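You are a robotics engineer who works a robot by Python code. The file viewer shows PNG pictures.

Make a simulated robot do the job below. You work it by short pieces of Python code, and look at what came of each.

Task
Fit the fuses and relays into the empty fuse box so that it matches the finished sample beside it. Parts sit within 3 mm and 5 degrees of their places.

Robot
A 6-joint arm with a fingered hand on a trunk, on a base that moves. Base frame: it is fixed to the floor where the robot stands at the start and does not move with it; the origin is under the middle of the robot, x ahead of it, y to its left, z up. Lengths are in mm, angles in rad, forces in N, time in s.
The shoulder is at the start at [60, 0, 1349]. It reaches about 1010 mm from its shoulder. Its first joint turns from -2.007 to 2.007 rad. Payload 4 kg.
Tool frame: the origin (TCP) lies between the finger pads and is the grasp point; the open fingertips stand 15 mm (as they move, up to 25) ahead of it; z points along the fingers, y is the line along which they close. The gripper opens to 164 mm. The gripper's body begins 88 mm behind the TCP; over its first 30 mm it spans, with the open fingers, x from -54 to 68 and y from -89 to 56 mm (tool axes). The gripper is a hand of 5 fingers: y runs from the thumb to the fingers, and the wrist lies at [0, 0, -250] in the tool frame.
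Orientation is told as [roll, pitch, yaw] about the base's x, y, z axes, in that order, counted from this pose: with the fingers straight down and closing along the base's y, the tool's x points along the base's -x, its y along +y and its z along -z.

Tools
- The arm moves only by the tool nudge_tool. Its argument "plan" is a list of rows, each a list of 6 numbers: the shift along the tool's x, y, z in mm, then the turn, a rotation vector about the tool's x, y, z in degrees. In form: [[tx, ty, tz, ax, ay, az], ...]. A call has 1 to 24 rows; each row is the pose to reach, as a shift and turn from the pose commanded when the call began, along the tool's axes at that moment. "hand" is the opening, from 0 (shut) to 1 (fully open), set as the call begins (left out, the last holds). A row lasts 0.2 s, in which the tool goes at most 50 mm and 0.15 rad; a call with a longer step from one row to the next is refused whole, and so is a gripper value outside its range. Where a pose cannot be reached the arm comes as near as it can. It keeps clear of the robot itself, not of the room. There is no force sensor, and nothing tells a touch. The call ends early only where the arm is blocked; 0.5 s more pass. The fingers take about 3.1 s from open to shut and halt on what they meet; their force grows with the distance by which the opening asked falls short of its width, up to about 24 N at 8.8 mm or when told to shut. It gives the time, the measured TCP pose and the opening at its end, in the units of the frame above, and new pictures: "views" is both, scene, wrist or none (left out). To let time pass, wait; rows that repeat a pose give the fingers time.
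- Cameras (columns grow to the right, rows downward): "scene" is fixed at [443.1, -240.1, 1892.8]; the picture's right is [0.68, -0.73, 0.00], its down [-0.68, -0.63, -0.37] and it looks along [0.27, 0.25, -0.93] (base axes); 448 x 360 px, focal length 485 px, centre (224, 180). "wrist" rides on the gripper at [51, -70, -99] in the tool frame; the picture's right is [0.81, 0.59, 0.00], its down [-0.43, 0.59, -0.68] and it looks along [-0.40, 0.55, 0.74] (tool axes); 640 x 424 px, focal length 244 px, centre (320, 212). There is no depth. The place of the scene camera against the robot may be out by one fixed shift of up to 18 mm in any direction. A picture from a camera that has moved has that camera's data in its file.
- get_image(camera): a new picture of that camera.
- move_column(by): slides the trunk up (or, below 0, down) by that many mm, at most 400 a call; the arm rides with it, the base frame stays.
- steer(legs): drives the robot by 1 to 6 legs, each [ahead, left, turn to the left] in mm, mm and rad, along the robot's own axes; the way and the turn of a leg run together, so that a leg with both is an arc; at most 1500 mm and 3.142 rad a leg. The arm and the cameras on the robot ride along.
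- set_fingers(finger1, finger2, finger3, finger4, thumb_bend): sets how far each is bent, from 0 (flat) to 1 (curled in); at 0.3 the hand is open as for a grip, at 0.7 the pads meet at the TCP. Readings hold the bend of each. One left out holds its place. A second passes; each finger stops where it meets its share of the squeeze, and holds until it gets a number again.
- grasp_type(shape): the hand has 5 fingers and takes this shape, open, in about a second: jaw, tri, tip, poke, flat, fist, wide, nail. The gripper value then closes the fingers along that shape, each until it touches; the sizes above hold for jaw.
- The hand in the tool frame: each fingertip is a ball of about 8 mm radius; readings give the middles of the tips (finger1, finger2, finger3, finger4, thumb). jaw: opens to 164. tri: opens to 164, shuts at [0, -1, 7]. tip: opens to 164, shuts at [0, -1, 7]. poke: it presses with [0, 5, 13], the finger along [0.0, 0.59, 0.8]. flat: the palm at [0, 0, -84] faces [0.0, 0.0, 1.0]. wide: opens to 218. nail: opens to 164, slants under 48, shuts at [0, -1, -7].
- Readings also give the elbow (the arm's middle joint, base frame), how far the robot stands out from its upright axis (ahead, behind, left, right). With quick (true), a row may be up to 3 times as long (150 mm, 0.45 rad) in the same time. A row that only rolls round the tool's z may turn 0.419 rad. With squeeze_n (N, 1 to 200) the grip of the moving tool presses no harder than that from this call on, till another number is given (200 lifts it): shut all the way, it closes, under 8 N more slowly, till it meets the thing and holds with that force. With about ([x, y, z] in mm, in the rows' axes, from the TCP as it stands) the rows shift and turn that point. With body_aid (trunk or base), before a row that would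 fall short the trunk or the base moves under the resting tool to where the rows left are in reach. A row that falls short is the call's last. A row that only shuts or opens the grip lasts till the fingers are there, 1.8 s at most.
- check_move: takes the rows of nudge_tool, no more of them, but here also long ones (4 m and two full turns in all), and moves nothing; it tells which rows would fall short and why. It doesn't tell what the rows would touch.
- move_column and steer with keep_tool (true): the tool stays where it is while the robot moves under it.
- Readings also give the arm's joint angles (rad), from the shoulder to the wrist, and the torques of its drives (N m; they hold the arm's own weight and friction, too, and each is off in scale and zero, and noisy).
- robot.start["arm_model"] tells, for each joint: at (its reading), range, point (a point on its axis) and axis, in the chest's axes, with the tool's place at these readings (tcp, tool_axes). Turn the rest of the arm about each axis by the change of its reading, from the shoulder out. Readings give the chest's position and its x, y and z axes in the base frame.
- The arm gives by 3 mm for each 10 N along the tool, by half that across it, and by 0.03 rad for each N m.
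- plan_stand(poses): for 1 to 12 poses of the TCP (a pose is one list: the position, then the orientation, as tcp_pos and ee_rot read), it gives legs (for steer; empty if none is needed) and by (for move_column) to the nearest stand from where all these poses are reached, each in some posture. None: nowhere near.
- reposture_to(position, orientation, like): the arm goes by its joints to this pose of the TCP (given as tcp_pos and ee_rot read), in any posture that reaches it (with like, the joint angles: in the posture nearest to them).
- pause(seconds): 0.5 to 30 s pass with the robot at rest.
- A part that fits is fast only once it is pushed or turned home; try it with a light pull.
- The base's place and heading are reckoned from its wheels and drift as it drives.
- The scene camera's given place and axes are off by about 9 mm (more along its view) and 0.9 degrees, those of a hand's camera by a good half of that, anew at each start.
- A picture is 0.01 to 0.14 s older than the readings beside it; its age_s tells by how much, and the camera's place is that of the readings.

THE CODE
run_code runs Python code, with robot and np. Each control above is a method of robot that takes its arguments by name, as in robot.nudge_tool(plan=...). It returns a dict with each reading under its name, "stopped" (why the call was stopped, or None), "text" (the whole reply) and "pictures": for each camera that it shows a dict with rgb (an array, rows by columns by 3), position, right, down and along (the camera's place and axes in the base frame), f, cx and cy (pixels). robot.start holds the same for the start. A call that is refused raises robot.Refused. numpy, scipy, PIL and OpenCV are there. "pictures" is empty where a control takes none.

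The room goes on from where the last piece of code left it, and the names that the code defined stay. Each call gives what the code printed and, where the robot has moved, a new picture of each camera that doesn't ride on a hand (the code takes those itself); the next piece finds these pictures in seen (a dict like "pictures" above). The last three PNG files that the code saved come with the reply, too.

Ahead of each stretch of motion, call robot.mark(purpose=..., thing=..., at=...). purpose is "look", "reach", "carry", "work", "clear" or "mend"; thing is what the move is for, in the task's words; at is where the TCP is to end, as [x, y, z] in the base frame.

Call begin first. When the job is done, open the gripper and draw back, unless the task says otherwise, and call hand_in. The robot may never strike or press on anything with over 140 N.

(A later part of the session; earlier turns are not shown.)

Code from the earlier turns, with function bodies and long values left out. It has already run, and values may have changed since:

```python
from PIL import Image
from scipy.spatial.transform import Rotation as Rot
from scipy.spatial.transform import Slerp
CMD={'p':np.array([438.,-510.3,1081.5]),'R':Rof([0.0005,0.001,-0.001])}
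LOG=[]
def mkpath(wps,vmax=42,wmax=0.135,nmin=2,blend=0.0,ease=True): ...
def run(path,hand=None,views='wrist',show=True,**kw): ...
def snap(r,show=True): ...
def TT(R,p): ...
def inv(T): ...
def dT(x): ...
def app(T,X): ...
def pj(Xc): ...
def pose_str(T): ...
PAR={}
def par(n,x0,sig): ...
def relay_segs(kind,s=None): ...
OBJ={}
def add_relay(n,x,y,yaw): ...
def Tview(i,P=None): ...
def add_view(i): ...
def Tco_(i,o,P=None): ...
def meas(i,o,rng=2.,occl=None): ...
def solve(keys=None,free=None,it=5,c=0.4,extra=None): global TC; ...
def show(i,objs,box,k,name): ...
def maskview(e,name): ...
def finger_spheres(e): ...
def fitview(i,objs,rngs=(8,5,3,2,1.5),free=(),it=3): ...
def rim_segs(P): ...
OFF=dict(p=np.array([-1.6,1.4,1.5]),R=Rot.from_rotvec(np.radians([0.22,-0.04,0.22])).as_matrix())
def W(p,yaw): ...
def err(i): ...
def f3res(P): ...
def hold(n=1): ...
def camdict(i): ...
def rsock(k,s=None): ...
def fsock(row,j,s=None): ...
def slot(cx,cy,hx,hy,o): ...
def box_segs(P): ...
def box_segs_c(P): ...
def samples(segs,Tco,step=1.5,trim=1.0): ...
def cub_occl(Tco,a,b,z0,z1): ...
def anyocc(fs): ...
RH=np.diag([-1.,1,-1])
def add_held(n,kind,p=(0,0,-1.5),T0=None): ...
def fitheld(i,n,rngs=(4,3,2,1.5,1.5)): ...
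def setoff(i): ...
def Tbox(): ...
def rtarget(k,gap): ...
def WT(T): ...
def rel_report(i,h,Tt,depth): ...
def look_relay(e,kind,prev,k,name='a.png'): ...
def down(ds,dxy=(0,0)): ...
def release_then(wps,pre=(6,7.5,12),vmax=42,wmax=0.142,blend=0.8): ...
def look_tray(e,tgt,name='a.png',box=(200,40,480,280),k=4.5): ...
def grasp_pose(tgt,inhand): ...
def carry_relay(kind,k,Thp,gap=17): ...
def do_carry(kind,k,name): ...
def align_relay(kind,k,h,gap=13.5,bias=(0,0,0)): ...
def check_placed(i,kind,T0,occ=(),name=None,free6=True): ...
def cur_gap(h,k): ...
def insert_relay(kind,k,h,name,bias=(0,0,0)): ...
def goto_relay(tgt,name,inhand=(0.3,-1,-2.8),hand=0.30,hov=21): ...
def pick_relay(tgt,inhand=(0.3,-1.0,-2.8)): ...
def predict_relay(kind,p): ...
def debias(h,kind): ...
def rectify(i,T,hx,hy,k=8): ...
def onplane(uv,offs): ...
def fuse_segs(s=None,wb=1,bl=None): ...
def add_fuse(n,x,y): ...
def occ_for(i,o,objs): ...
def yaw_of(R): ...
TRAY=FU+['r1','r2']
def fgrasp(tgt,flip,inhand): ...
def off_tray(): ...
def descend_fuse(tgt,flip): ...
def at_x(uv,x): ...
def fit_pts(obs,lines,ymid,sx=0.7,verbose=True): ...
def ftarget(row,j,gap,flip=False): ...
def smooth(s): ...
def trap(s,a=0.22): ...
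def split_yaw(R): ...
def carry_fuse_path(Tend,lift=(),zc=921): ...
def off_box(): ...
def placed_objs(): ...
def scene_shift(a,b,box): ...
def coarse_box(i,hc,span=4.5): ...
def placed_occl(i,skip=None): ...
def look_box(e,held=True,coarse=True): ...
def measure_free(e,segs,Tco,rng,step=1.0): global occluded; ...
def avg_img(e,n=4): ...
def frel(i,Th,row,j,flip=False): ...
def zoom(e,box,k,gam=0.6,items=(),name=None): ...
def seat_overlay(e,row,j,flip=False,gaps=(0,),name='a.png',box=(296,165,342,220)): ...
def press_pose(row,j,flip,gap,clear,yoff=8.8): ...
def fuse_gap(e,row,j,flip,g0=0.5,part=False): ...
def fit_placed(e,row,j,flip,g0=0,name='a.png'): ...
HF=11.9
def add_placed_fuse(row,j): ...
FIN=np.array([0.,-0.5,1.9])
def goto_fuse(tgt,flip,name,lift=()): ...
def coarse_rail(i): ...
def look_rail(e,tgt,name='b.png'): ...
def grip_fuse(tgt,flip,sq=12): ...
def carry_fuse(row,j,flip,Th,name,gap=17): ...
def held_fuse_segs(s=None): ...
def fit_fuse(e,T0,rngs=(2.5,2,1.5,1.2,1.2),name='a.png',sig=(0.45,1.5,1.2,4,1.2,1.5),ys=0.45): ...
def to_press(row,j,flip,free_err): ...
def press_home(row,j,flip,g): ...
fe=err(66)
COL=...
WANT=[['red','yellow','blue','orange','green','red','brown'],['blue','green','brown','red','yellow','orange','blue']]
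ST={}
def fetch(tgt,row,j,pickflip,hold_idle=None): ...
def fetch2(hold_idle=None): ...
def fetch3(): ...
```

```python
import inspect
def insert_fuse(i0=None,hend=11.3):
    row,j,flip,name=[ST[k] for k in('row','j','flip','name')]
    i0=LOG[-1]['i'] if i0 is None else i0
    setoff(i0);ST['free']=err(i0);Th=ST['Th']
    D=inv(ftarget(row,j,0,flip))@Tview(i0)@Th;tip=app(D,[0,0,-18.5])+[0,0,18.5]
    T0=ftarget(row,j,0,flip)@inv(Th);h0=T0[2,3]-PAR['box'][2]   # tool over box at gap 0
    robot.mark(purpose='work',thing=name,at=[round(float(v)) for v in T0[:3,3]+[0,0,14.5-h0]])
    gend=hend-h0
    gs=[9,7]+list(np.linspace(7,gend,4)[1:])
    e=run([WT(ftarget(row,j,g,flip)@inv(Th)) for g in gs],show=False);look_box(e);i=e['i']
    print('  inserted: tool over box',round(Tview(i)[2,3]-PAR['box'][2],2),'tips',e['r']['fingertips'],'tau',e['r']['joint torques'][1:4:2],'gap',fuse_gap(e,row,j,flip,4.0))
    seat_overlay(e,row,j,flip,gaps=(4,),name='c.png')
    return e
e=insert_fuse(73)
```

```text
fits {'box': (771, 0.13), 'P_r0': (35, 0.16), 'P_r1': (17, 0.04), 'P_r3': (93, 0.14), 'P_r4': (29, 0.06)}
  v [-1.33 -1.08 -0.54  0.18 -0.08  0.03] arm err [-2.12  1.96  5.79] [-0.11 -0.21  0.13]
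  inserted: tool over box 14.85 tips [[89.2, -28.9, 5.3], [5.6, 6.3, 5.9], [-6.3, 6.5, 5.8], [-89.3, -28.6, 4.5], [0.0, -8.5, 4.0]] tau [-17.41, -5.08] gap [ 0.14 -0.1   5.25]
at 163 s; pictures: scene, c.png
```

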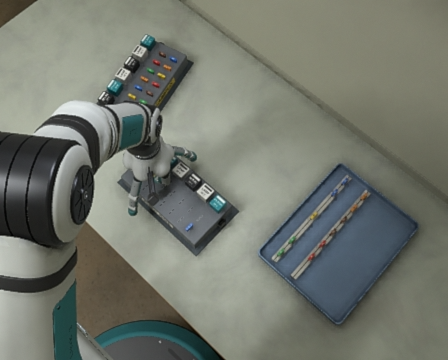

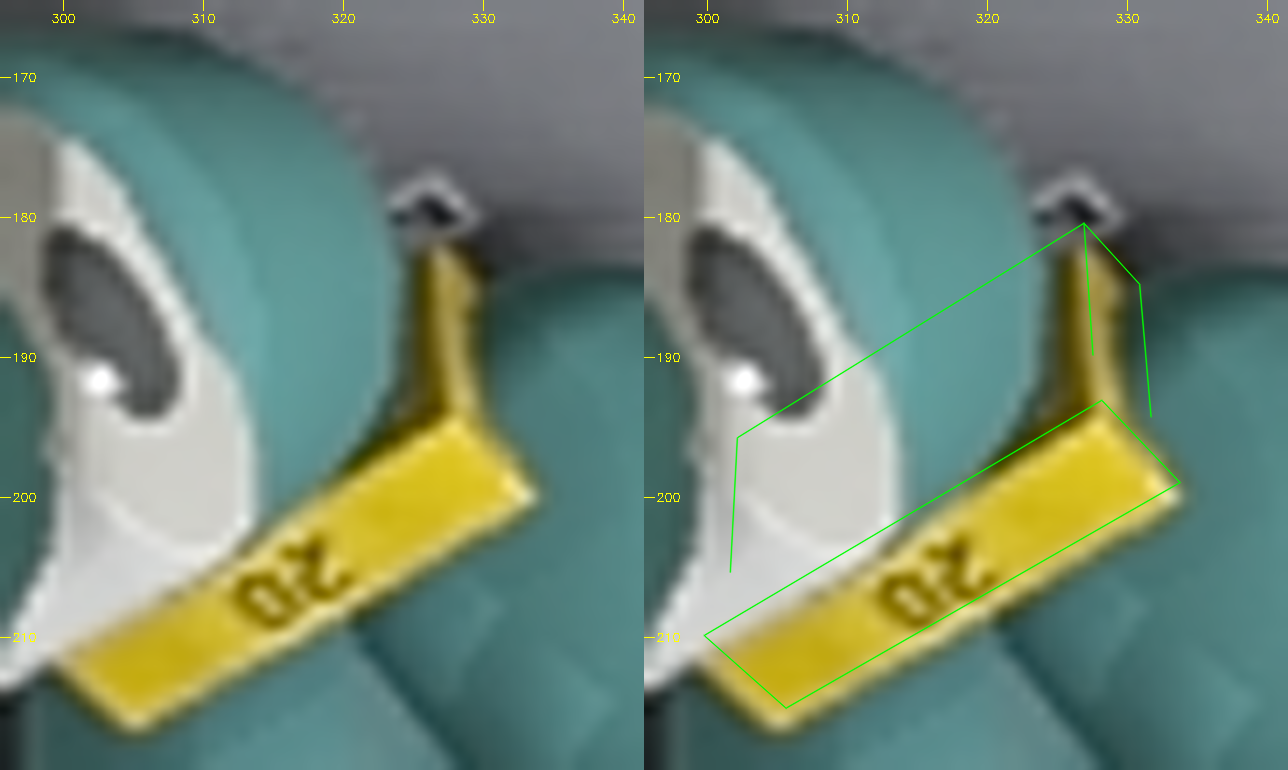

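```python
e=LOG[-1];T=fit_fuse(e,ST['Th'],name='a.png');frel(e['i'],T,0,1,False)
print(err(73),err(74))
for k in range(55,75):
    r=LOG[k]['r']
    print(k,r['time'],r['tcp_pos'],np.round(LOG[k]['p'],1),r['fingertips'][1:3],r['fingertips'][4],r['joint torques'][1:4:2], (round(Tview(k)[2,3]-PAR['box'][2],2) if 'v%d'%k in PAR else None))
Image.fromarray(zoom(e,(250,120,410,250),7,.75)).save('b.png')
```

```text
held [ 0.69 -1.28 -2.41] rpy [-179.8     0.48  177.82] sd [0.24 0.34 0.47 1.5  0.9  1.17] n 38 med 0.2 ymid -1.05 0.18 tip [ 0.54 -1.21 16.09]
  fuse vs seat: top [ 0.14 -0.16  5.32] blades [0.3  0.39 5.33] rpy [ 1.68 -0.51  0.95]
(array([-2.34,  1.91,  2.24]), array([-0.16,  0.08,  0.09])) (array([-2.12,  1.96,  5.79]), array([-0.11, -0.21,  0.13]))
55 125.1 [648.6, 185.5, 889.0] [651.5 184.9 885. ] [[7.7, 8.5, 5.0], [-8.1, 9.1, 6.7]] [-0.1, -13.3, 7.2] [-21.39, -7.72] 20.34
56 126.0 [648.9, 184.8, 888.2] [651.5 184.9 885. ] [[6.3, 8.8, 5.8], [-5.7, 8.3, 7.3]] [0.2, -7.6, 5.8] [-22.11, -6.94] 19.86
57 127.1 [648.1, 185.5, 882.9] [651.5 184.9 876. ] [[6.1, 6.4, 6.1], [-6.3, 7.1, 6.9]] [-0.2, -8.4, 4.8] [-17.51, -6.4] 14.49
58 128.7 [647.6, 175.2, 902.5] [651.3 174.8 898.8] [[8.5, 11.4, 5.8], [-8.2, 11.1, 7.8]] [0.0, -12.5, 6.6] [-20.47, -7.05] 34.8
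59 130.2 [648.1, 175.6, 892.7] [651.3 173.  883.8] [[7.4, 8.1, 6.0], [-7.2, 8.2, 6.9]] [0.0, -12.5, 6.6] [-13.61, -2.2] 24.82
60 131.3 [647.8, 172.4, 905.8] [651.3 173.  901.8] [[7.9, 11.6, 7.3], [-8.2, 12.4, 6.4]] [0.0, -12.5, 6.6] [-19.79, -7.59] 37.08
61 134.8 [865.2, -167.5, 868.3] [ 868.5 -167.4  866.5] [[9.2, 13.1, 6.1], [-10.2, 13.3, 5.9]] [0.8, -16.5, 6.3] [-25.98, -8.09] 0.11
62 135.9 [864.5, -164.5, 852.9] [ 868.2 -166.7  849.8] [[9.2, 13.1, 6.1], [-10.2, 13.3, 5.9]] [0.8, -16.5, 6.3] [-26.18, -7.96] -16.09
63 137.4 [864.6, -164.4, 853.2] [ 868.2 -166.7  849.8] [[6.7, 5.6, 5.8], [-6.1, 6.2, 6.3]] [0.1, -8.4, 5.0] [-25.85, -8.11] None
64 138.7 [864.7, -164.4, 853.3] [ 868.2 -166.7  849.8] [[6.7, 5.6, 5.8], [-6.1, 6.2, 6.3]] [0.1, -8.4, 5.0] [-25.6, -8.34] None
65 144.0 [615.1, 16.1, 900.4] [619.1  14.6 896.7] [[6.7, 5.6, 5.8], [-6.1, 6.2, 6.3]] [0.1, -8.4, 5.0] [-16.09, -5.46] 32.26
66 145.2 [616.2, 15.4, 888.3] [619.7  14.6 885.8] [[6.7, 5.6, 5.8], [-6.1, 6.2, 6.3]] [0.1, -8.4, 5.0] [-16.66, -5.78] 20.95
67 146.4 [617.8, 14.3, 883.0] [619.7  14.6 876.5] [[6.4, 6.4, 6.5], [-6.2, 7.5, 6.6]] [0.7, -7.9, 4.3] [-14.68, -4.77] 14.57
68 148.0 [615.1, 26.5, 900.7] [618.8  26.5 897.8] [[8.7, 11.0, 6.0], [-8.5, 10.6, 5.5]] [-0.2, -13.2, 5.6] [-16.15, -5.64] 33.19
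69 149.5 [617.3, 24.8, 891.6] [619.4  24.2 883.4] [[7.3, 8.1, 5.5], [-7.7, 8.2, 5.4]] [-0.2, -13.2, 5.6] [-10.73, -3.18] 24.4
70 152.7 [790.9, -167.0, 869.9] [ 792.7 -167.5  866.5] [[9.8, 14.0, 6.7], [-10.1, 13.9, 6.5]] [0.4, -16.8, 5.8] [-22.7, -6.69] 1.99
71 153.7 [789.2, -166.7, 851.1] [ 792.5 -166.9  847.9] [[9.8, 14.0, 6.7], [-10.1, 13.9, 6.5]] [0.4, -16.8, 5.8] [-22.88, -7.25] -17.59
72 156.0 [789.3, -167.0, 851.5] [ 792.5 -166.9  847.9] [[5.9, 7.2, 7.7], [-6.5, 7.9, 7.0]] [0.9, -7.3, 4.8] [-22.37, -6.32] None
73 161.4 [647.5, 157.9, 888.7] [651.7 155.3 887.8] [[5.6, 6.3, 5.9], [-5.8, 7.4, 6.5]] [-0.1, -9.2, 6.0] [-20.36, -6.25] 21.77
74 162.6 [647.9, 157.5, 882.1] [651.8 155.4 877.3] [[5.6, 6.3, 5.9], [-6.3, 6.5, 5.8]] [0.0, -8.5, 4.0] [-17.41, -5.08] 14.85
at 163 s; pictures: a.png, b.png
```

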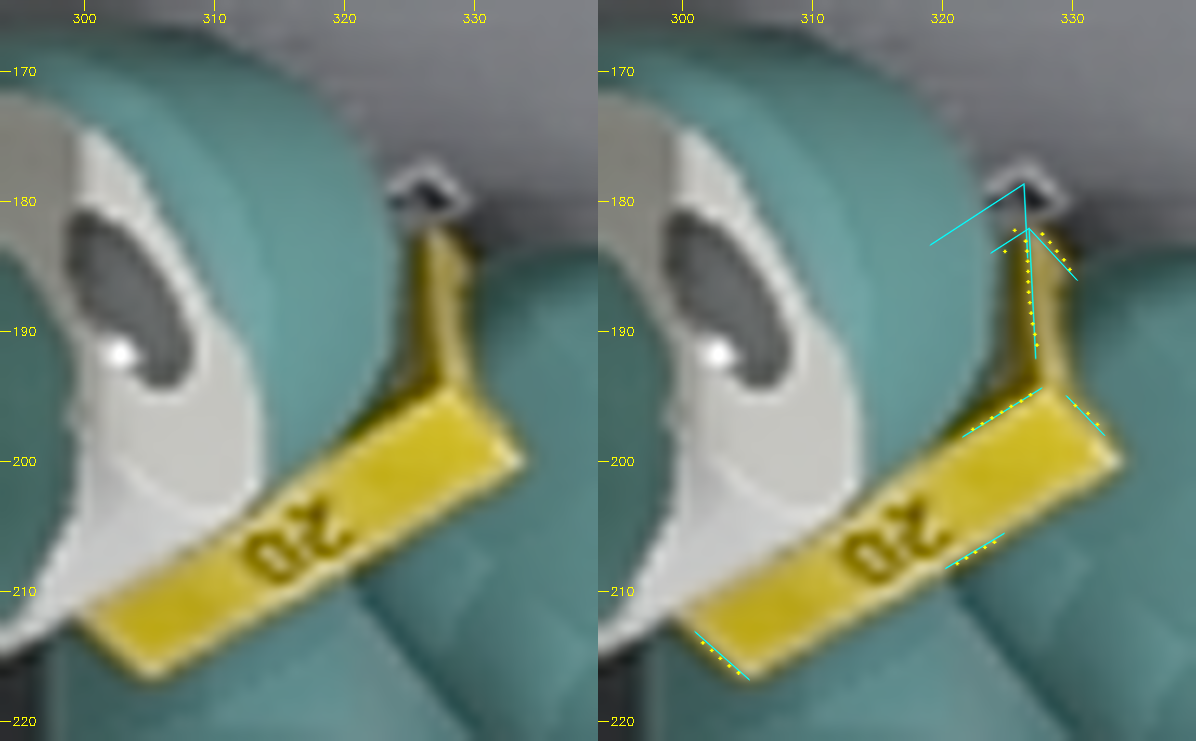

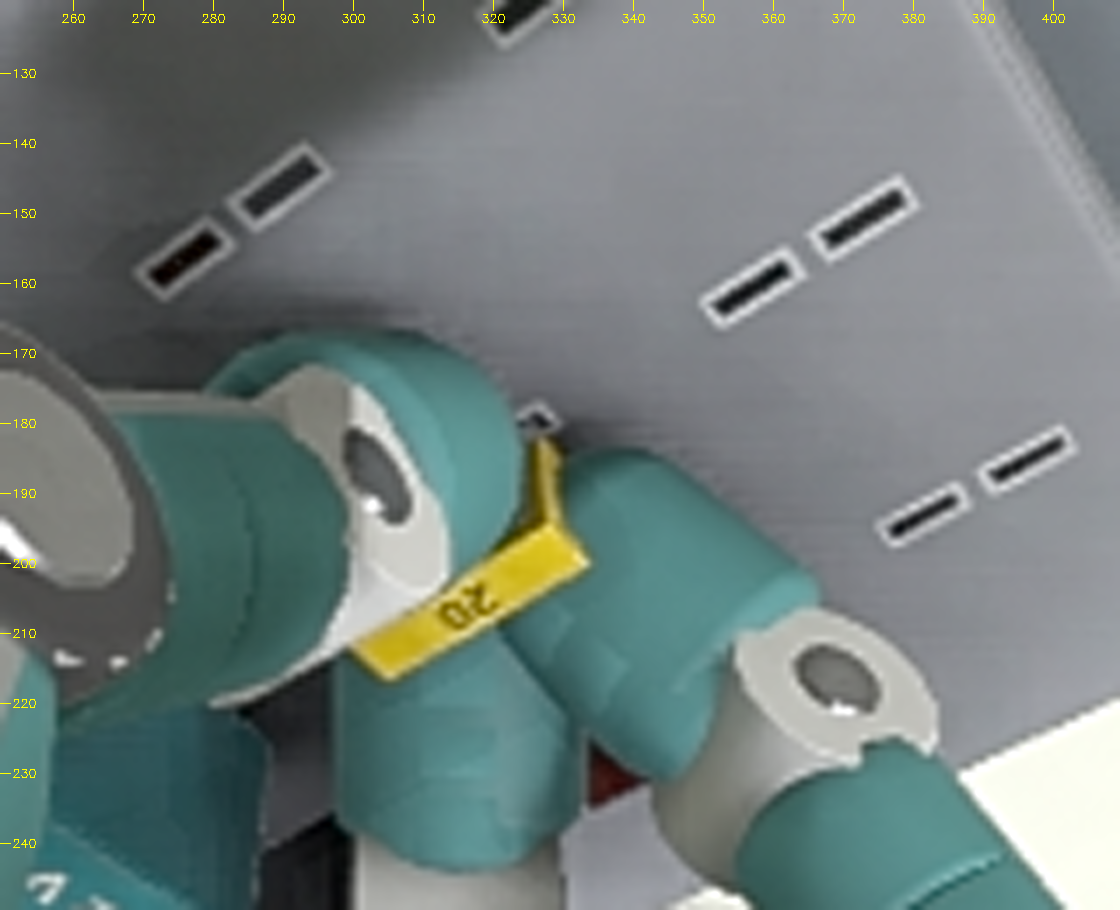

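```python
robot.mark(purpose='work',thing='yellow fuse',at=[650,157,888])
e=run(hold(1)+down([-3.5,-6.5,-8.3]),hand=0.065,show=False);look_box(e);i=e['i']
print(Tview(i)[2,3]-PAR['box'][2],e['r']['fingertips'],e['r']['gripper_width'])
x=fit_placed(e,0,1,False,5.0)
print(pose_str(inv(Tview(i))@ftarget(0,1,x[2],False)))
```

```text
fits {'box': (750, 0.12), 'P_r0': (33, 0.15), 'P_r1': (25, 0.06), 'P_r3': (89, 0.13), 'P_r4': (53, 0.16)}
  v [-2.07 -0.84 -0.01  0.2  -0.05  0.08] arm err [-2.03  1.43  2.96] [-0.14 -0.19  0.15]
20.315478107522154 [[112.0, -36.9, -10.2], [8.2, 9.6, 6.4], [-7.4, 10.1, 6.1], [-112.1, -36.4, -10.3], [-0.5, -13.1, 6.1]] 11.6
  placed: base [ 0.22 -0.21  5.15] rot [ 3.36 -1.43  0.5 ] top [-0.08 -0.9   5.13] sd [0.19 0.22 0.37 0.9  0.86 0.72] 80
[ 0.93 -0.74  3.25] rpy [178.55   0.02 178.8 ]
at 165 s; pictures: scene, a.png
```

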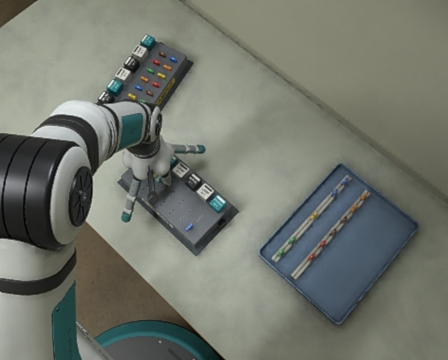

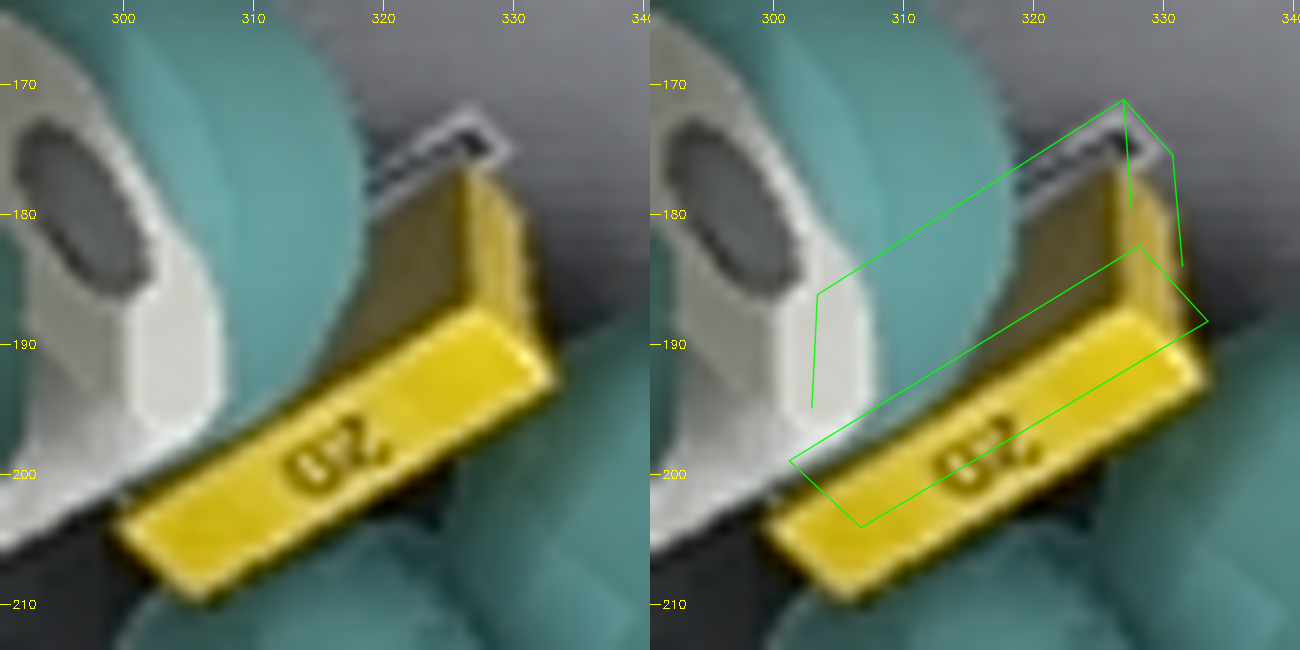

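```python
robot.mark(purpose='work',thing='yellow fuse',at=[650,157,883])
e=run(hold(1)+down([2,5,7.5,9],dxy=(0,0.2)),hand=0.0,squeeze_n=15,show=False);look_box(e);i=e['i']
print(Tview(i)[2,3]-PAR['box'][2],e['r']['fingertips'],e['r']['gripper_width'],e['r']['joint torques'][1:4:2])
print('gap',fuse_gap(e,0,1,False,4.0));seat_overlay(e,0,1,False,gaps=(4,),name='c.png')
```

```text
fits {'box': (770, 0.11), 'P_r0': (35, 0.18), 'P_r1': (16, 0.05), 'P_r3': (92, 0.14), 'P_r4': (34, 0.1)}
  v [-0.02  1.09 -0.33  0.13 -0.06  0.04] arm err [-2.02  1.29  6.8 ] [-0.12 -0.23  0.14]
15.156989681982623 [[96.0, -31.7, 2.8], [6.4, 6.3, 5.7], [-6.1, 7.2, 6.1], [-97.1, -30.7, 1.1], [-0.2, -8.6, 4.6]] 4.8 [-16.59, -4.8]
gap [ 0.05 -0.04  4.57]
at 166 s; pictures: scene, c.png
```

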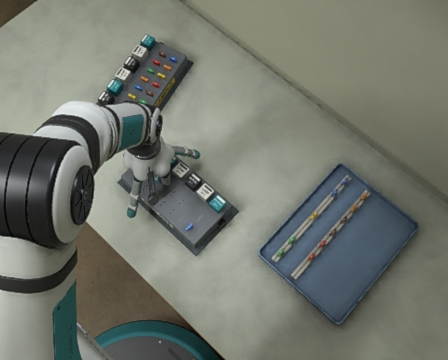

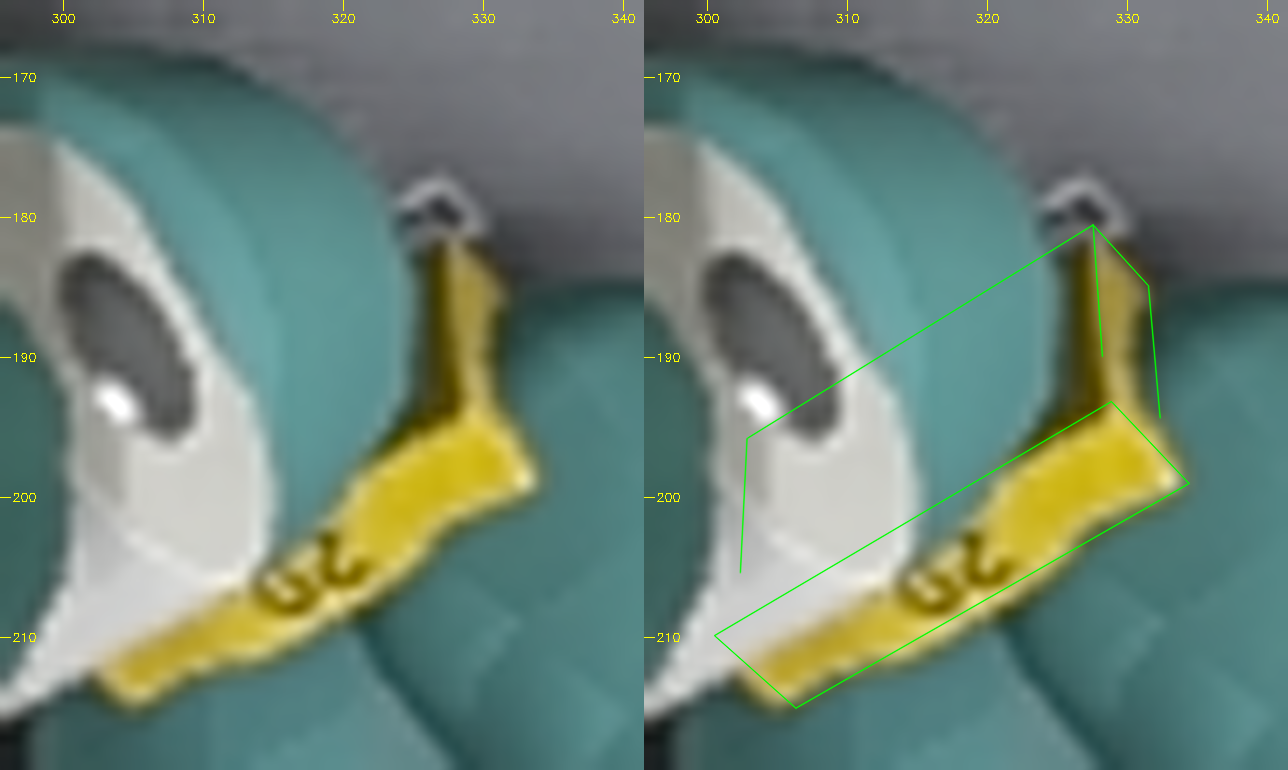

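```python
robot.mark(purpose='work',thing='yellow fuse',at=[650,147,893])
x=to_press(0,1,False,err(75))
```

```text
fits {'box': (783, 0.12), 'P_r0': (21, 0.22), 'P_r1': (40, 0.1), 'P_r3': (65, 0.13), 'P_r4': (104, 0.18)}
  v [-0.73 -0.56  0.12  0.04 -0.02 -0.  ] arm err [-2.7   1.24  4.  ] [ 0.08 -0.09 -0.06]
  bend [0.09, 0.67, 0.67, 0.0, 0.67] [[7.8, 10.3, 7.5], [-7.8, 11.8, 7.0]]
  seat in tool [-0.67 10.61 22.19] rpy [179.78   0.1  179.8 ]
  placed: base [ 0.14 -0.04  1.78] rot [-7.08 -0.21  0.44] top [0.09 1.43 1.69] sd [0.23 0.24 0.61 2.23 2.51 1.56] 25
at 168 s; pictures: scene, a.png
```

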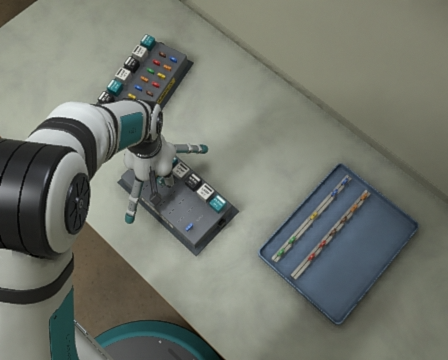

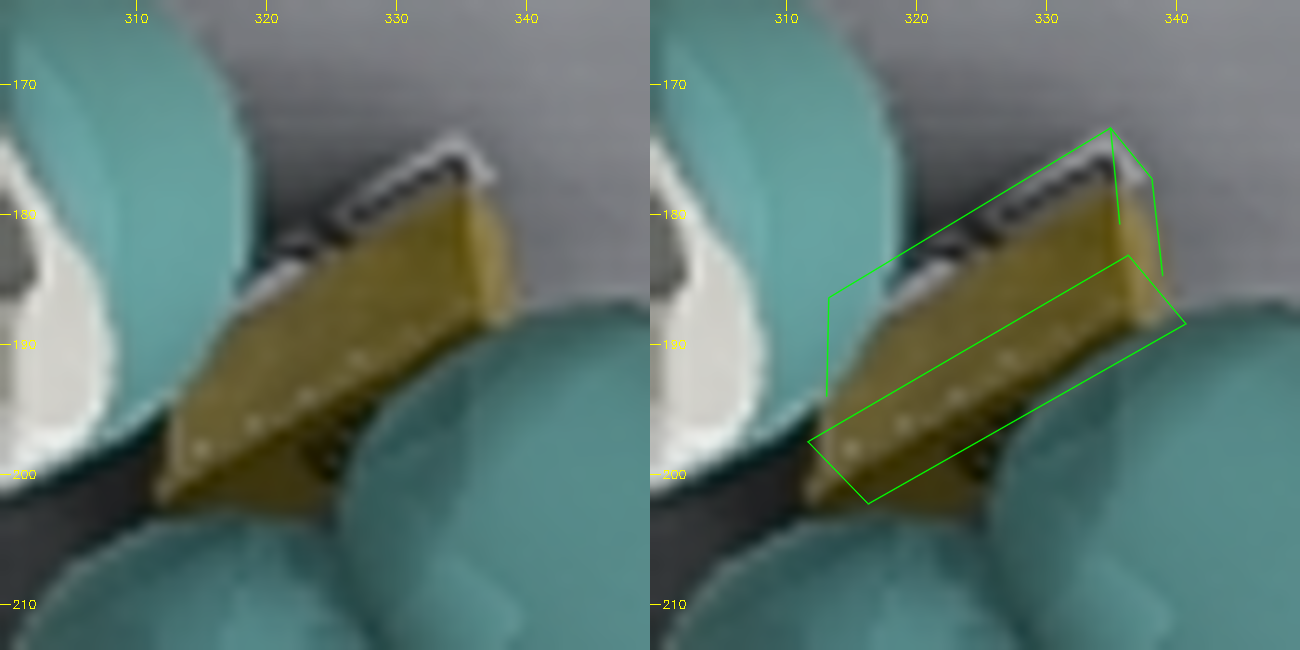

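```python
press_home(0,1,False,4.5)
```

```text
fits {'box': (744, 0.12), 'P_r0': (25, 0.23), 'P_r1': (39, 0.07), 'P_r3': (74, 0.14), 'P_r4': (108, 0.2)}
  v [-0.94  0.28 -0.27  0.07 -0.09  0.03] arm err [-1.67  2.35  9.27] [ 0.17 -0.21  0.25]
  pressed: tool over box 24.06 tips [[8.1, 8.0, 5.0], [-6.6, 9.5, 5.1]] tau [-13.68, -4.3] gap [ 0.08 -0.04 -0.23]
at 170 s; pictures: scene, b.png
```

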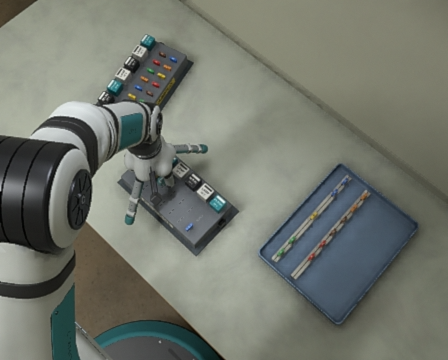

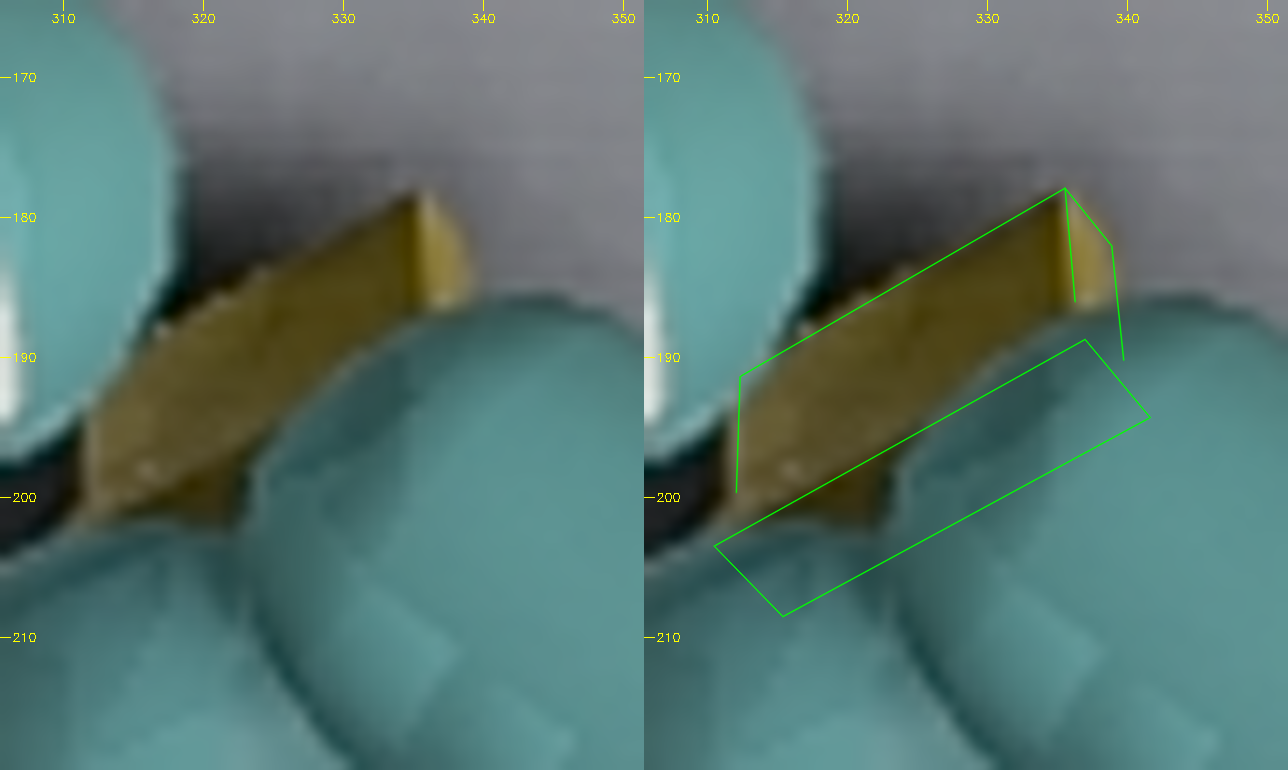

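```python
add_placed_fuse(0,1);FIN[2]=2.7
print(TRAY)
ok=fetch('f2_5',1,5,False);print(ok)
```

```text
['f1_0', 'f1_1', 'f1_3', 'f1_5', 'f1_6', 'f2_1', 'f2_2', 'f2_3', 'f2_4', 'f2_5', 'f2_6', 'r1', 'r2']
#79 cmd [ 905.86 -222.75  866.47]
t 173.6 stop None tcp [904.3, -222.9, 868.4] rot [0.004, -0.002, -0.016] w 18.6
  tips [[112.5, -36.8, -12.1], [9.7, 14.3, 6.9], [-10.9, 14.0, 6.9], [-112.7, -35.8, -10.3], [0.3, -17.0, 6.1]] bend [0.0, 0.65, 0.66, 0.0, 0.65]
  q [0.122, 1.08, 0.0, 1.159, 0.005, 0.899, -1.681] tau [1.28, -27.53, -1.91, -8.66, -0.04, -0.02, 0.12] chest [177.0, -140.5, 1207.7] base [173.7, -143.3, 0.002]
18
  fits {'f1_3': (77, 0.17), 'f2_2': (41, 0.15), 'f2_3': (115, 0.11), 'f2_4': (85, 0.14), 'f2_5': (57, 0.2), 'f2_6': (49, 0.36), 'r1': (73, 0.06), 'r2': (97, 0.11)}
  v [-1.46 -1.04 -0.95  0.04 -0.07 -0.08] arm err [-1.67 -1.49  2.44] [ 0.16 -0.1   0.2 ]
  target in tool [ 0.82  2.34 19.14] rpy [ 179.88   -0.15 -180.  ]
  fits {'f1_3': (49, 0.13), 'f1_5': (25, 0.15), 'f2_3': (136, 0.11), 'f2_4': (95, 0.1), 'f2_5': (70, 0.13), 'f2_6': (75, 0.23), 'r1': (72, 0.07), 'r2': (92, 0.11)}
  v [-1.29 -1.85  0.04  0.01  0.03 -0.06] arm err [-1.42  0.02  2.79] [ 0.33 -0.24  0.14]
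  target in tool [ 0.23 -2.02  3.05] rpy [179.83  -0.14 179.94]
#81 cmd [ 905.13 -219.86  850.03]
t 176.2 stop None tcp [902.6, -217.3, 852.3] rot [0.004, -0.002, -0.018] w 0.1
  tips [[103.1, -33.9, -2.9], [5.4, 8.1, 8.3], [-6.2, 8.1, 6.9], [-104.2, -34.4, -3.1], [-0.1, -6.6, 6.1]] bend [0.14, 0.68, 0.69, 0.14, 0.7]
  q [0.115, 1.108, 0.0, 1.152, 0.005, 0.878, -1.676] tau [1.49, -26.93, -1.58, -9.55, 0.16, -0.05, -0.08] chest [176.9, -140.4, 1207.7] base [173.7, -143.3, 0.002]
  held [0.31 1.28 1.07] rpy [174.73  -0.18 179.49] sd [0.24 0.32 0.45 1.83 0.97 1.24] n 36 med 0.3 ymid 0.75 -0.03 tip [ 0.35 -0.42 19.49]
#83 cmd [617.87  45.22 890.08]
t 182.4 stop None tcp [615.0, 46.9, 893.1] rot [0.013, -0.001, 3.124] w 100.5
  tips [[110.6, -35.6, -8.5], [6.5, 6.9, 8.5], [-6.2, 8.1, 6.9], [-111.3, -36.1, -9.6], [-0.1, -6.6, 6.1]] bend [0.03, 0.69, 0.69, 0.07, 0.71]
  q [-0.466, 0.538, 0.0, 2.159, -0.024, 0.45, 2.075] tau [0.77, -17.73, -1.95, -5.65, 0.18, 0.06, 0.0] chest [174.3, -139.2, 1208.8] base [173.8, -143.3, 0.002]
  fits {'box': (748, 0.13), 'P_r3': (65, 0.11), 'P_r4': (25, 0.21)}
  v [ 0.52 -0.29  0.63  0.04  0.08  0.01] arm err [-2.98  2.35  3.64] [ 0.42 -0.04 -0.05]
  held [0.4  0.95 1.17] rpy [176.31   0.05 179.78] sd [0.23 0.33 0.48 1.58 0.86 1.23] n 35 med 0.1 ymid 0.45 -0.15 tip [ 0.38 -0.24 19.63]
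  fuse vs seat: top [ 0.4  -1.89 12.42] blades [ 0.4  -2.87 12.45] rpy [-3.07 -0.01 -0.08]
True
at 182 s; pictures: scene, b.png, c.png, a.png
```

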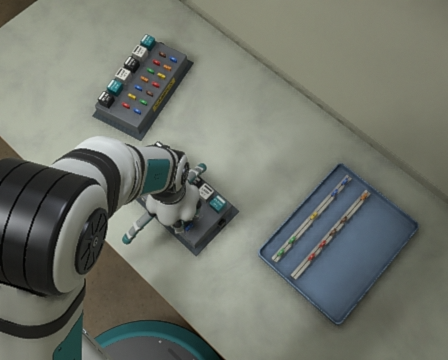

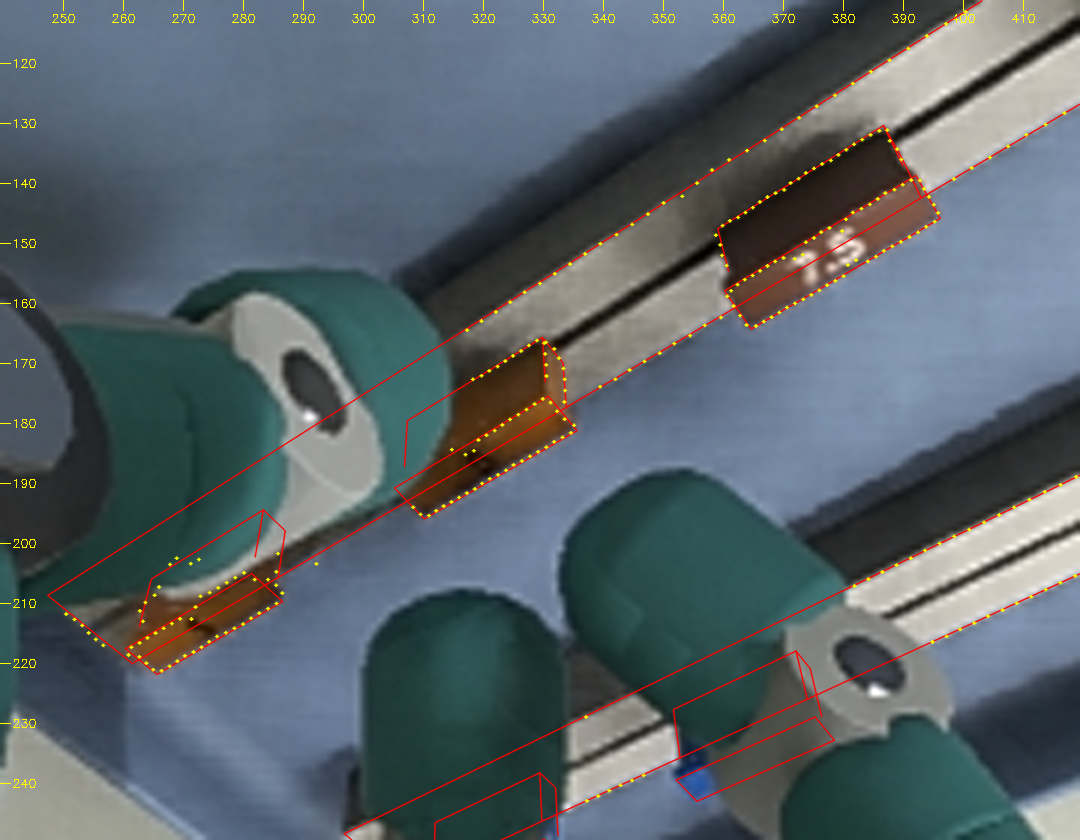

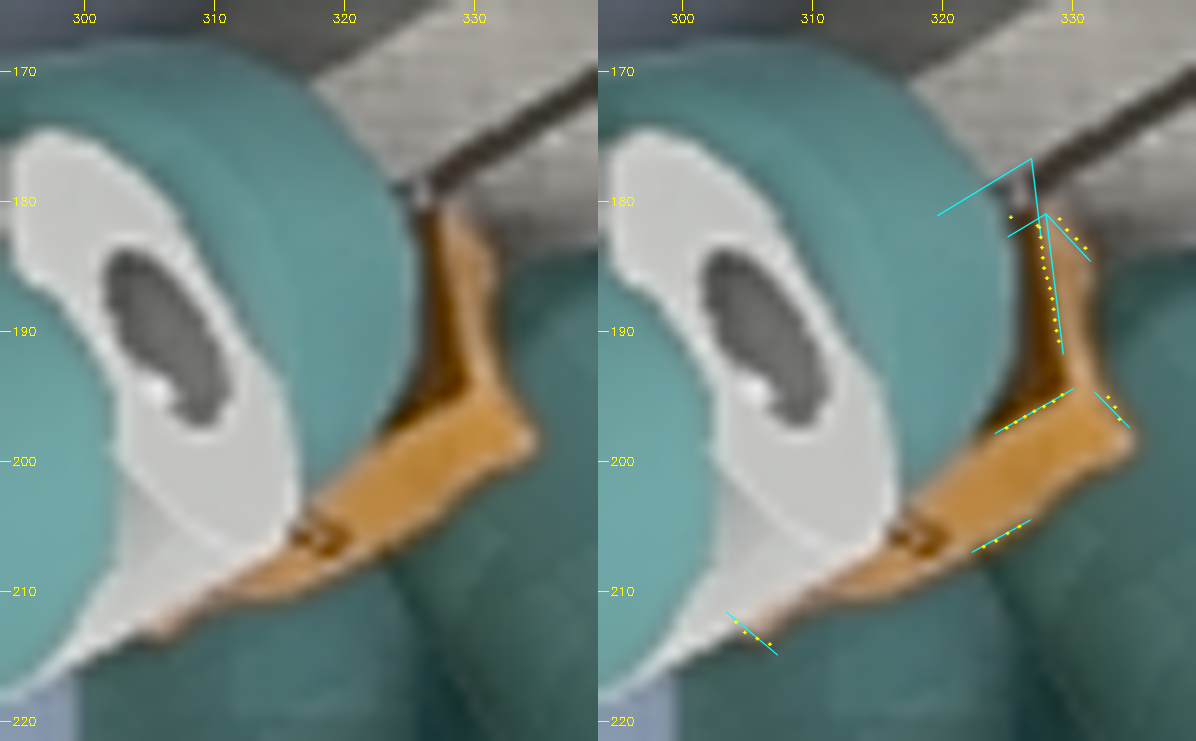

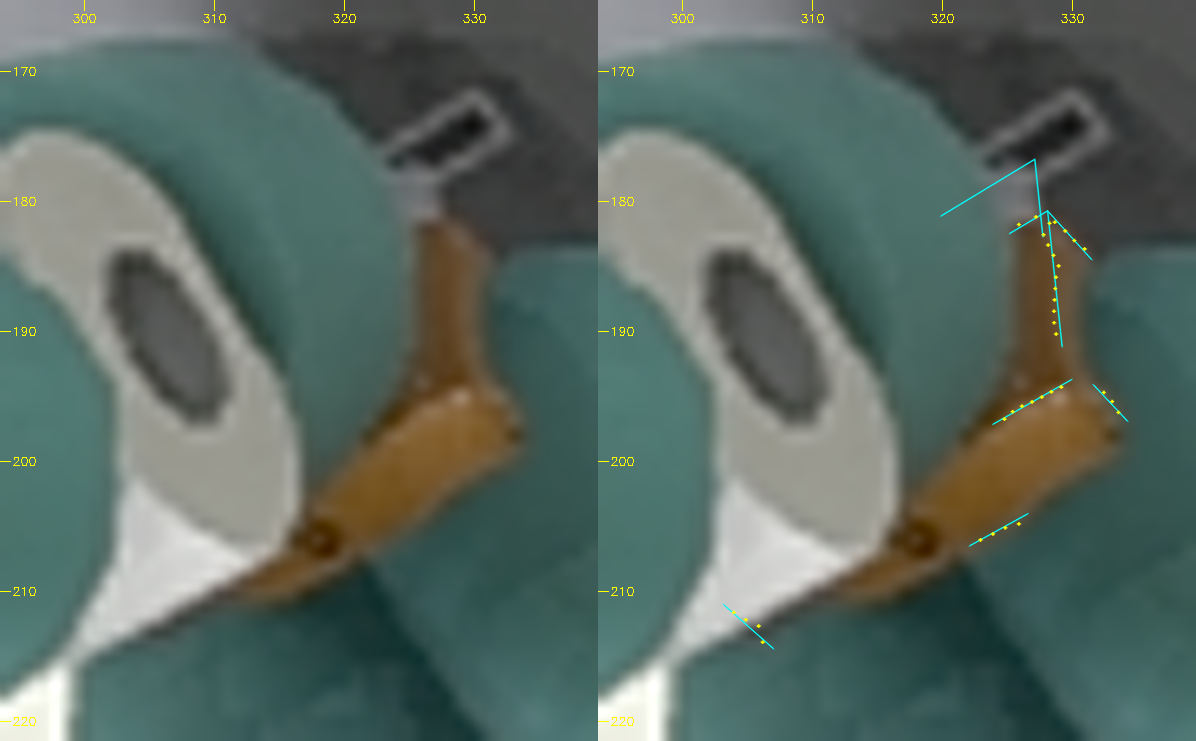

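```python
def align_fuse(gap=8.7):
    row,j,flip,name=[ST[k] for k in('row','j','flip','name')]
    setoff(LOG[-1]['i']);Th=ST['Th']
    e=run(mkpath([WT(ftarget(row,j,gap,flip)@inv(Th))],nmin=2),show=False);look_box(e)
    T=fit_fuse(e,TT(RH,[ST['Tpre'][0,3],Th[1,3],Th[2,3]]));ST['Th']=T;frel(e['i'],T,row,j,flip);print(e['r']['fingertips'])
align_fuse()
```

```text
fits {'box': (745, 0.15), 'P_r3': (65, 0.11), 'P_r4': (19, 0.21)}
  v [ 1.19  0.66 -0.7   0.08  0.09 -0.02] arm err [-3.03  1.72  3.78] [ 0.18 -0.17  0.3 ]
  held [0.34 0.97 1.19] rpy [ 175.2    -0.18 -179.84] sd [0.22 0.33 0.48 1.55 0.85 1.22] n 35 med 0.13 ymid 0.45 -0.08 tip [ 0.4  -0.58 19.62]
  fuse vs seat: top [0.1  0.67 8.83] blades [-0.02  0.39  8.83] rpy [-0.87  0.39 -0.02]
[[110.6, -35.6, -8.5], [6.5, 6.9, 8.5], [-6.2, 8.1, 6.9], [-111.3, -36.1, -9.6], [-0.1, -6.6, 6.1]]
at 183 s; pictures: scene, a.png
```

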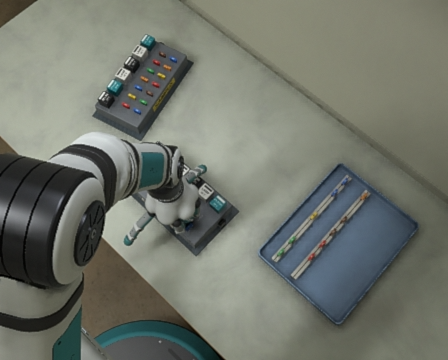

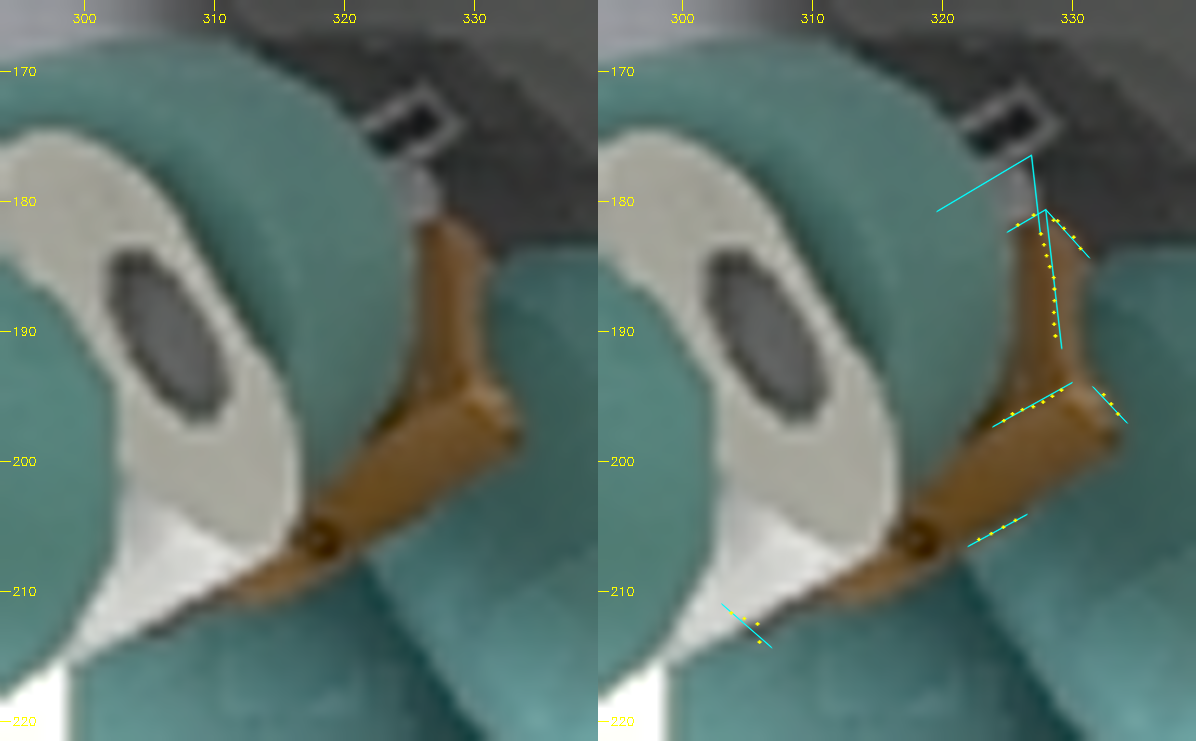

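```python
def insert_fuse(gend=0.5):
    row,j,flip,name=[ST[k] for k in('row','j','flip','name')]
    i0=LOG[-1]['i'];setoff(i0);ST['free']=err(i0);Th=ST['Th']
    D=inv(ftarget(row,j,0,flip))@Tview(i0)@Th
    T0=ftarget(row,j,4,flip)@inv(Th)
    robot.mark(purpose='work',thing=name,at=[round(float(v)) for v in T0[:3,3]])
    gs=([9] if D[2,3]>10 else [])+[7.3]+list(np.linspace(7.3,gend,4)[1:])
    e=run([WT(ftarget(row,j,g,flip)@inv(Th)) for g in gs],show=False);look_box(e);i=e['i']
    g=fuse_gap(e,row,j,flip,4.0)
    print('  inserted: tool over box',round(Tview(i)[2,3]-PAR['box'][2],2),'tips',e['r']['fingertips'],'tau',e['r']['joint torques'][1:4:2],'gap',g)
    T=fit_fuse(e,TT(RH,[Th[0,3],Th[1,3],Th[2,3]-1]),name=None);D=frel(i,T,row,j,flip)
    seat_overlay(e,row,j,flip,gaps=(4,),name='c.png')
    return g,D
insert_fuse();
```

```text
fits {'box': (762, 0.16), 'P_r3': (77, 0.14)}
  v [0.05 0.03 0.16 0.06 0.12 0.09] arm err [-2.53  1.39  5.49] [ 0.11 -0.11  0.21]
  inserted: tool over box 15.22 tips [[110.6, -35.6, -8.5], [5.7, 8.0, 8.4], [-6.2, 8.1, 6.9], [-111.3, -36.1, -9.6], [-0.1, -6.6, 6.1]] tau [-15.25, -5.47] gap [ 0.03 -0.02  2.33]
  held [0.27 0.93 0.34] rpy [ 177.63    0.37 -179.36] sd [0.23 0.34 0.49 1.54 0.9  1.24] n 35 med 0.11 ymid 0.73 0.06 tip [ 0.16  0.16 18.82]
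  fuse vs seat: top [-0.44  0.2   3.06] blades [-0.24  1.01  3.08] rpy [ 2.5  -0.57 -0.61]
at 184 s; pictures: scene, c.png
```

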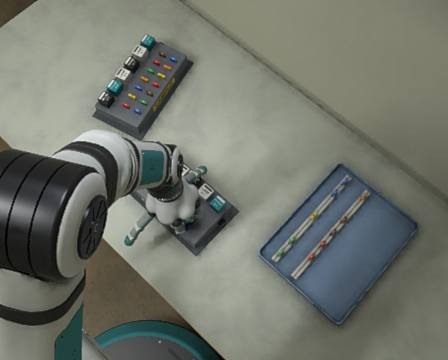

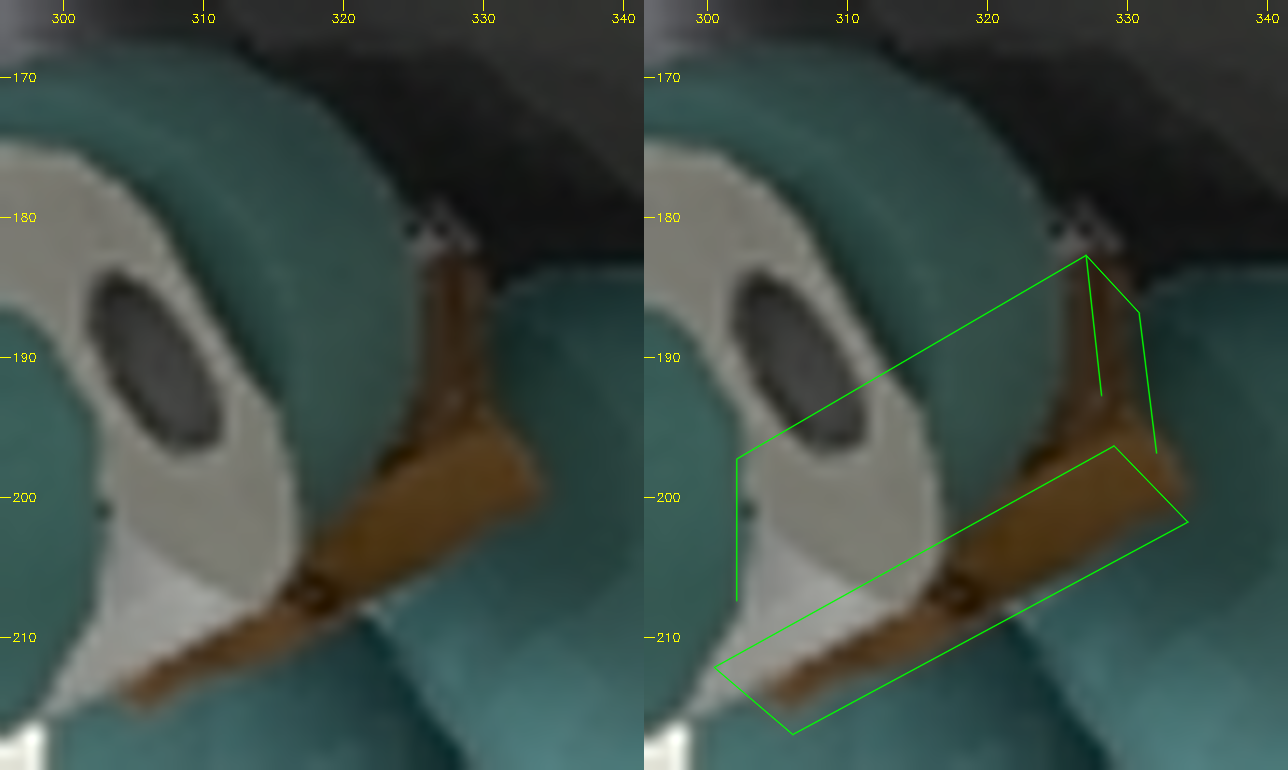

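```python
x=to_press(1,5,True,ST['free'])
```

```text
fits {'box': (761, 0.11), 'P_r3': (88, 0.21), 'P_r4': (46, 0.24)}
  v [ 0.28 -0.56  0.08  0.16  0.1   0.12] arm err [-3.29  1.73  2.73] [0.09 0.02 0.37]
  bend [0.0, 0.67, 0.67, 0.0, 0.67] [[8.1, 11.2, 6.2], [-8.3, 10.6, 6.6]]
  seat in tool [ 0.32 10.48 20.07] rpy [ 179.9    -0.2  -179.93]
  placed: base [-0.    0.    1.89] rot [-4.52 -2.07  0.39] top [-0.44  0.94  1.85] sd [0.22 0.23 0.51 1.69 2.32 1.47] 36
at 186 s; pictures: scene, a.png
```

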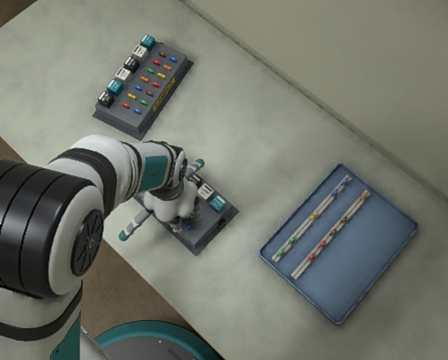

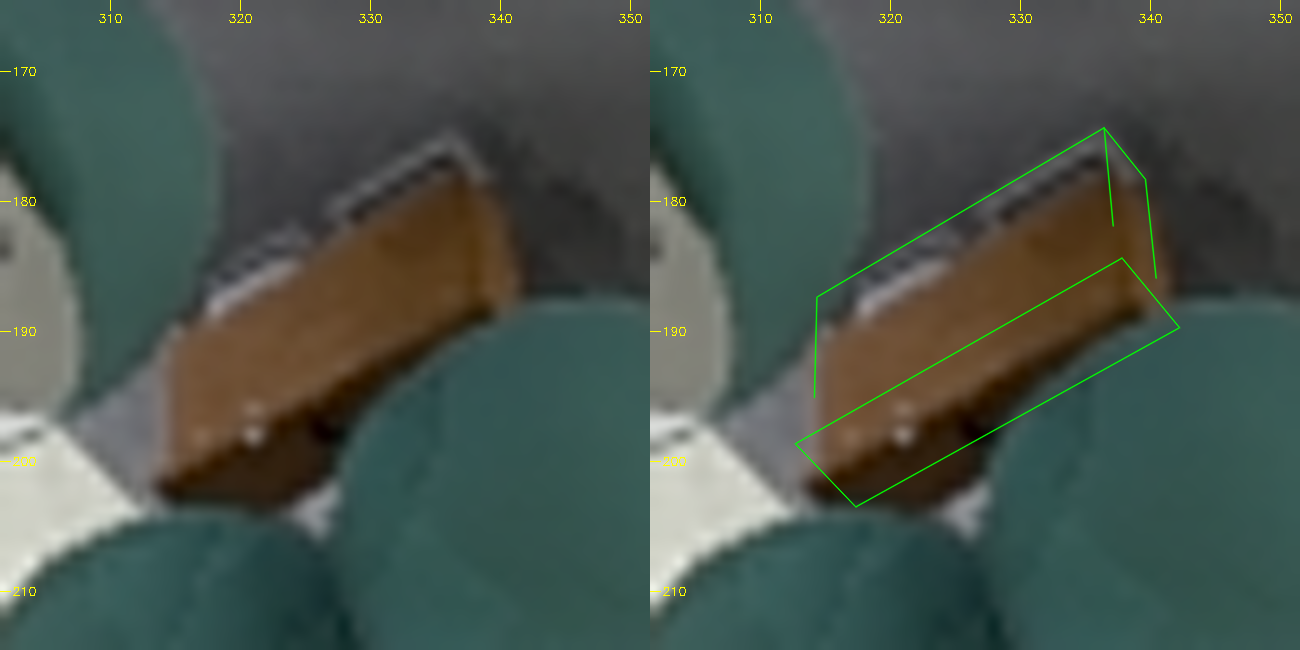

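```python
press_home(1,5,True,3)
```

```text
fits {'box': (789, 0.12), 'P_r3': (87, 0.15), 'P_r4': (36, 0.19)}
  v [ 0.85  0.1  -0.34  0.11  0.07  0.02] arm err [-2.61  1.45  8.74] [ 0.1  -0.29 -0.08]
  pressed: tool over box 24.81 tips [[8.0, 10.9, 6.1], [-7.7, 9.0, 6.6]] tau [-12.26, -3.7] gap [-0.02  0.01 -0.83]
at 188 s; pictures: scene, b.png
```

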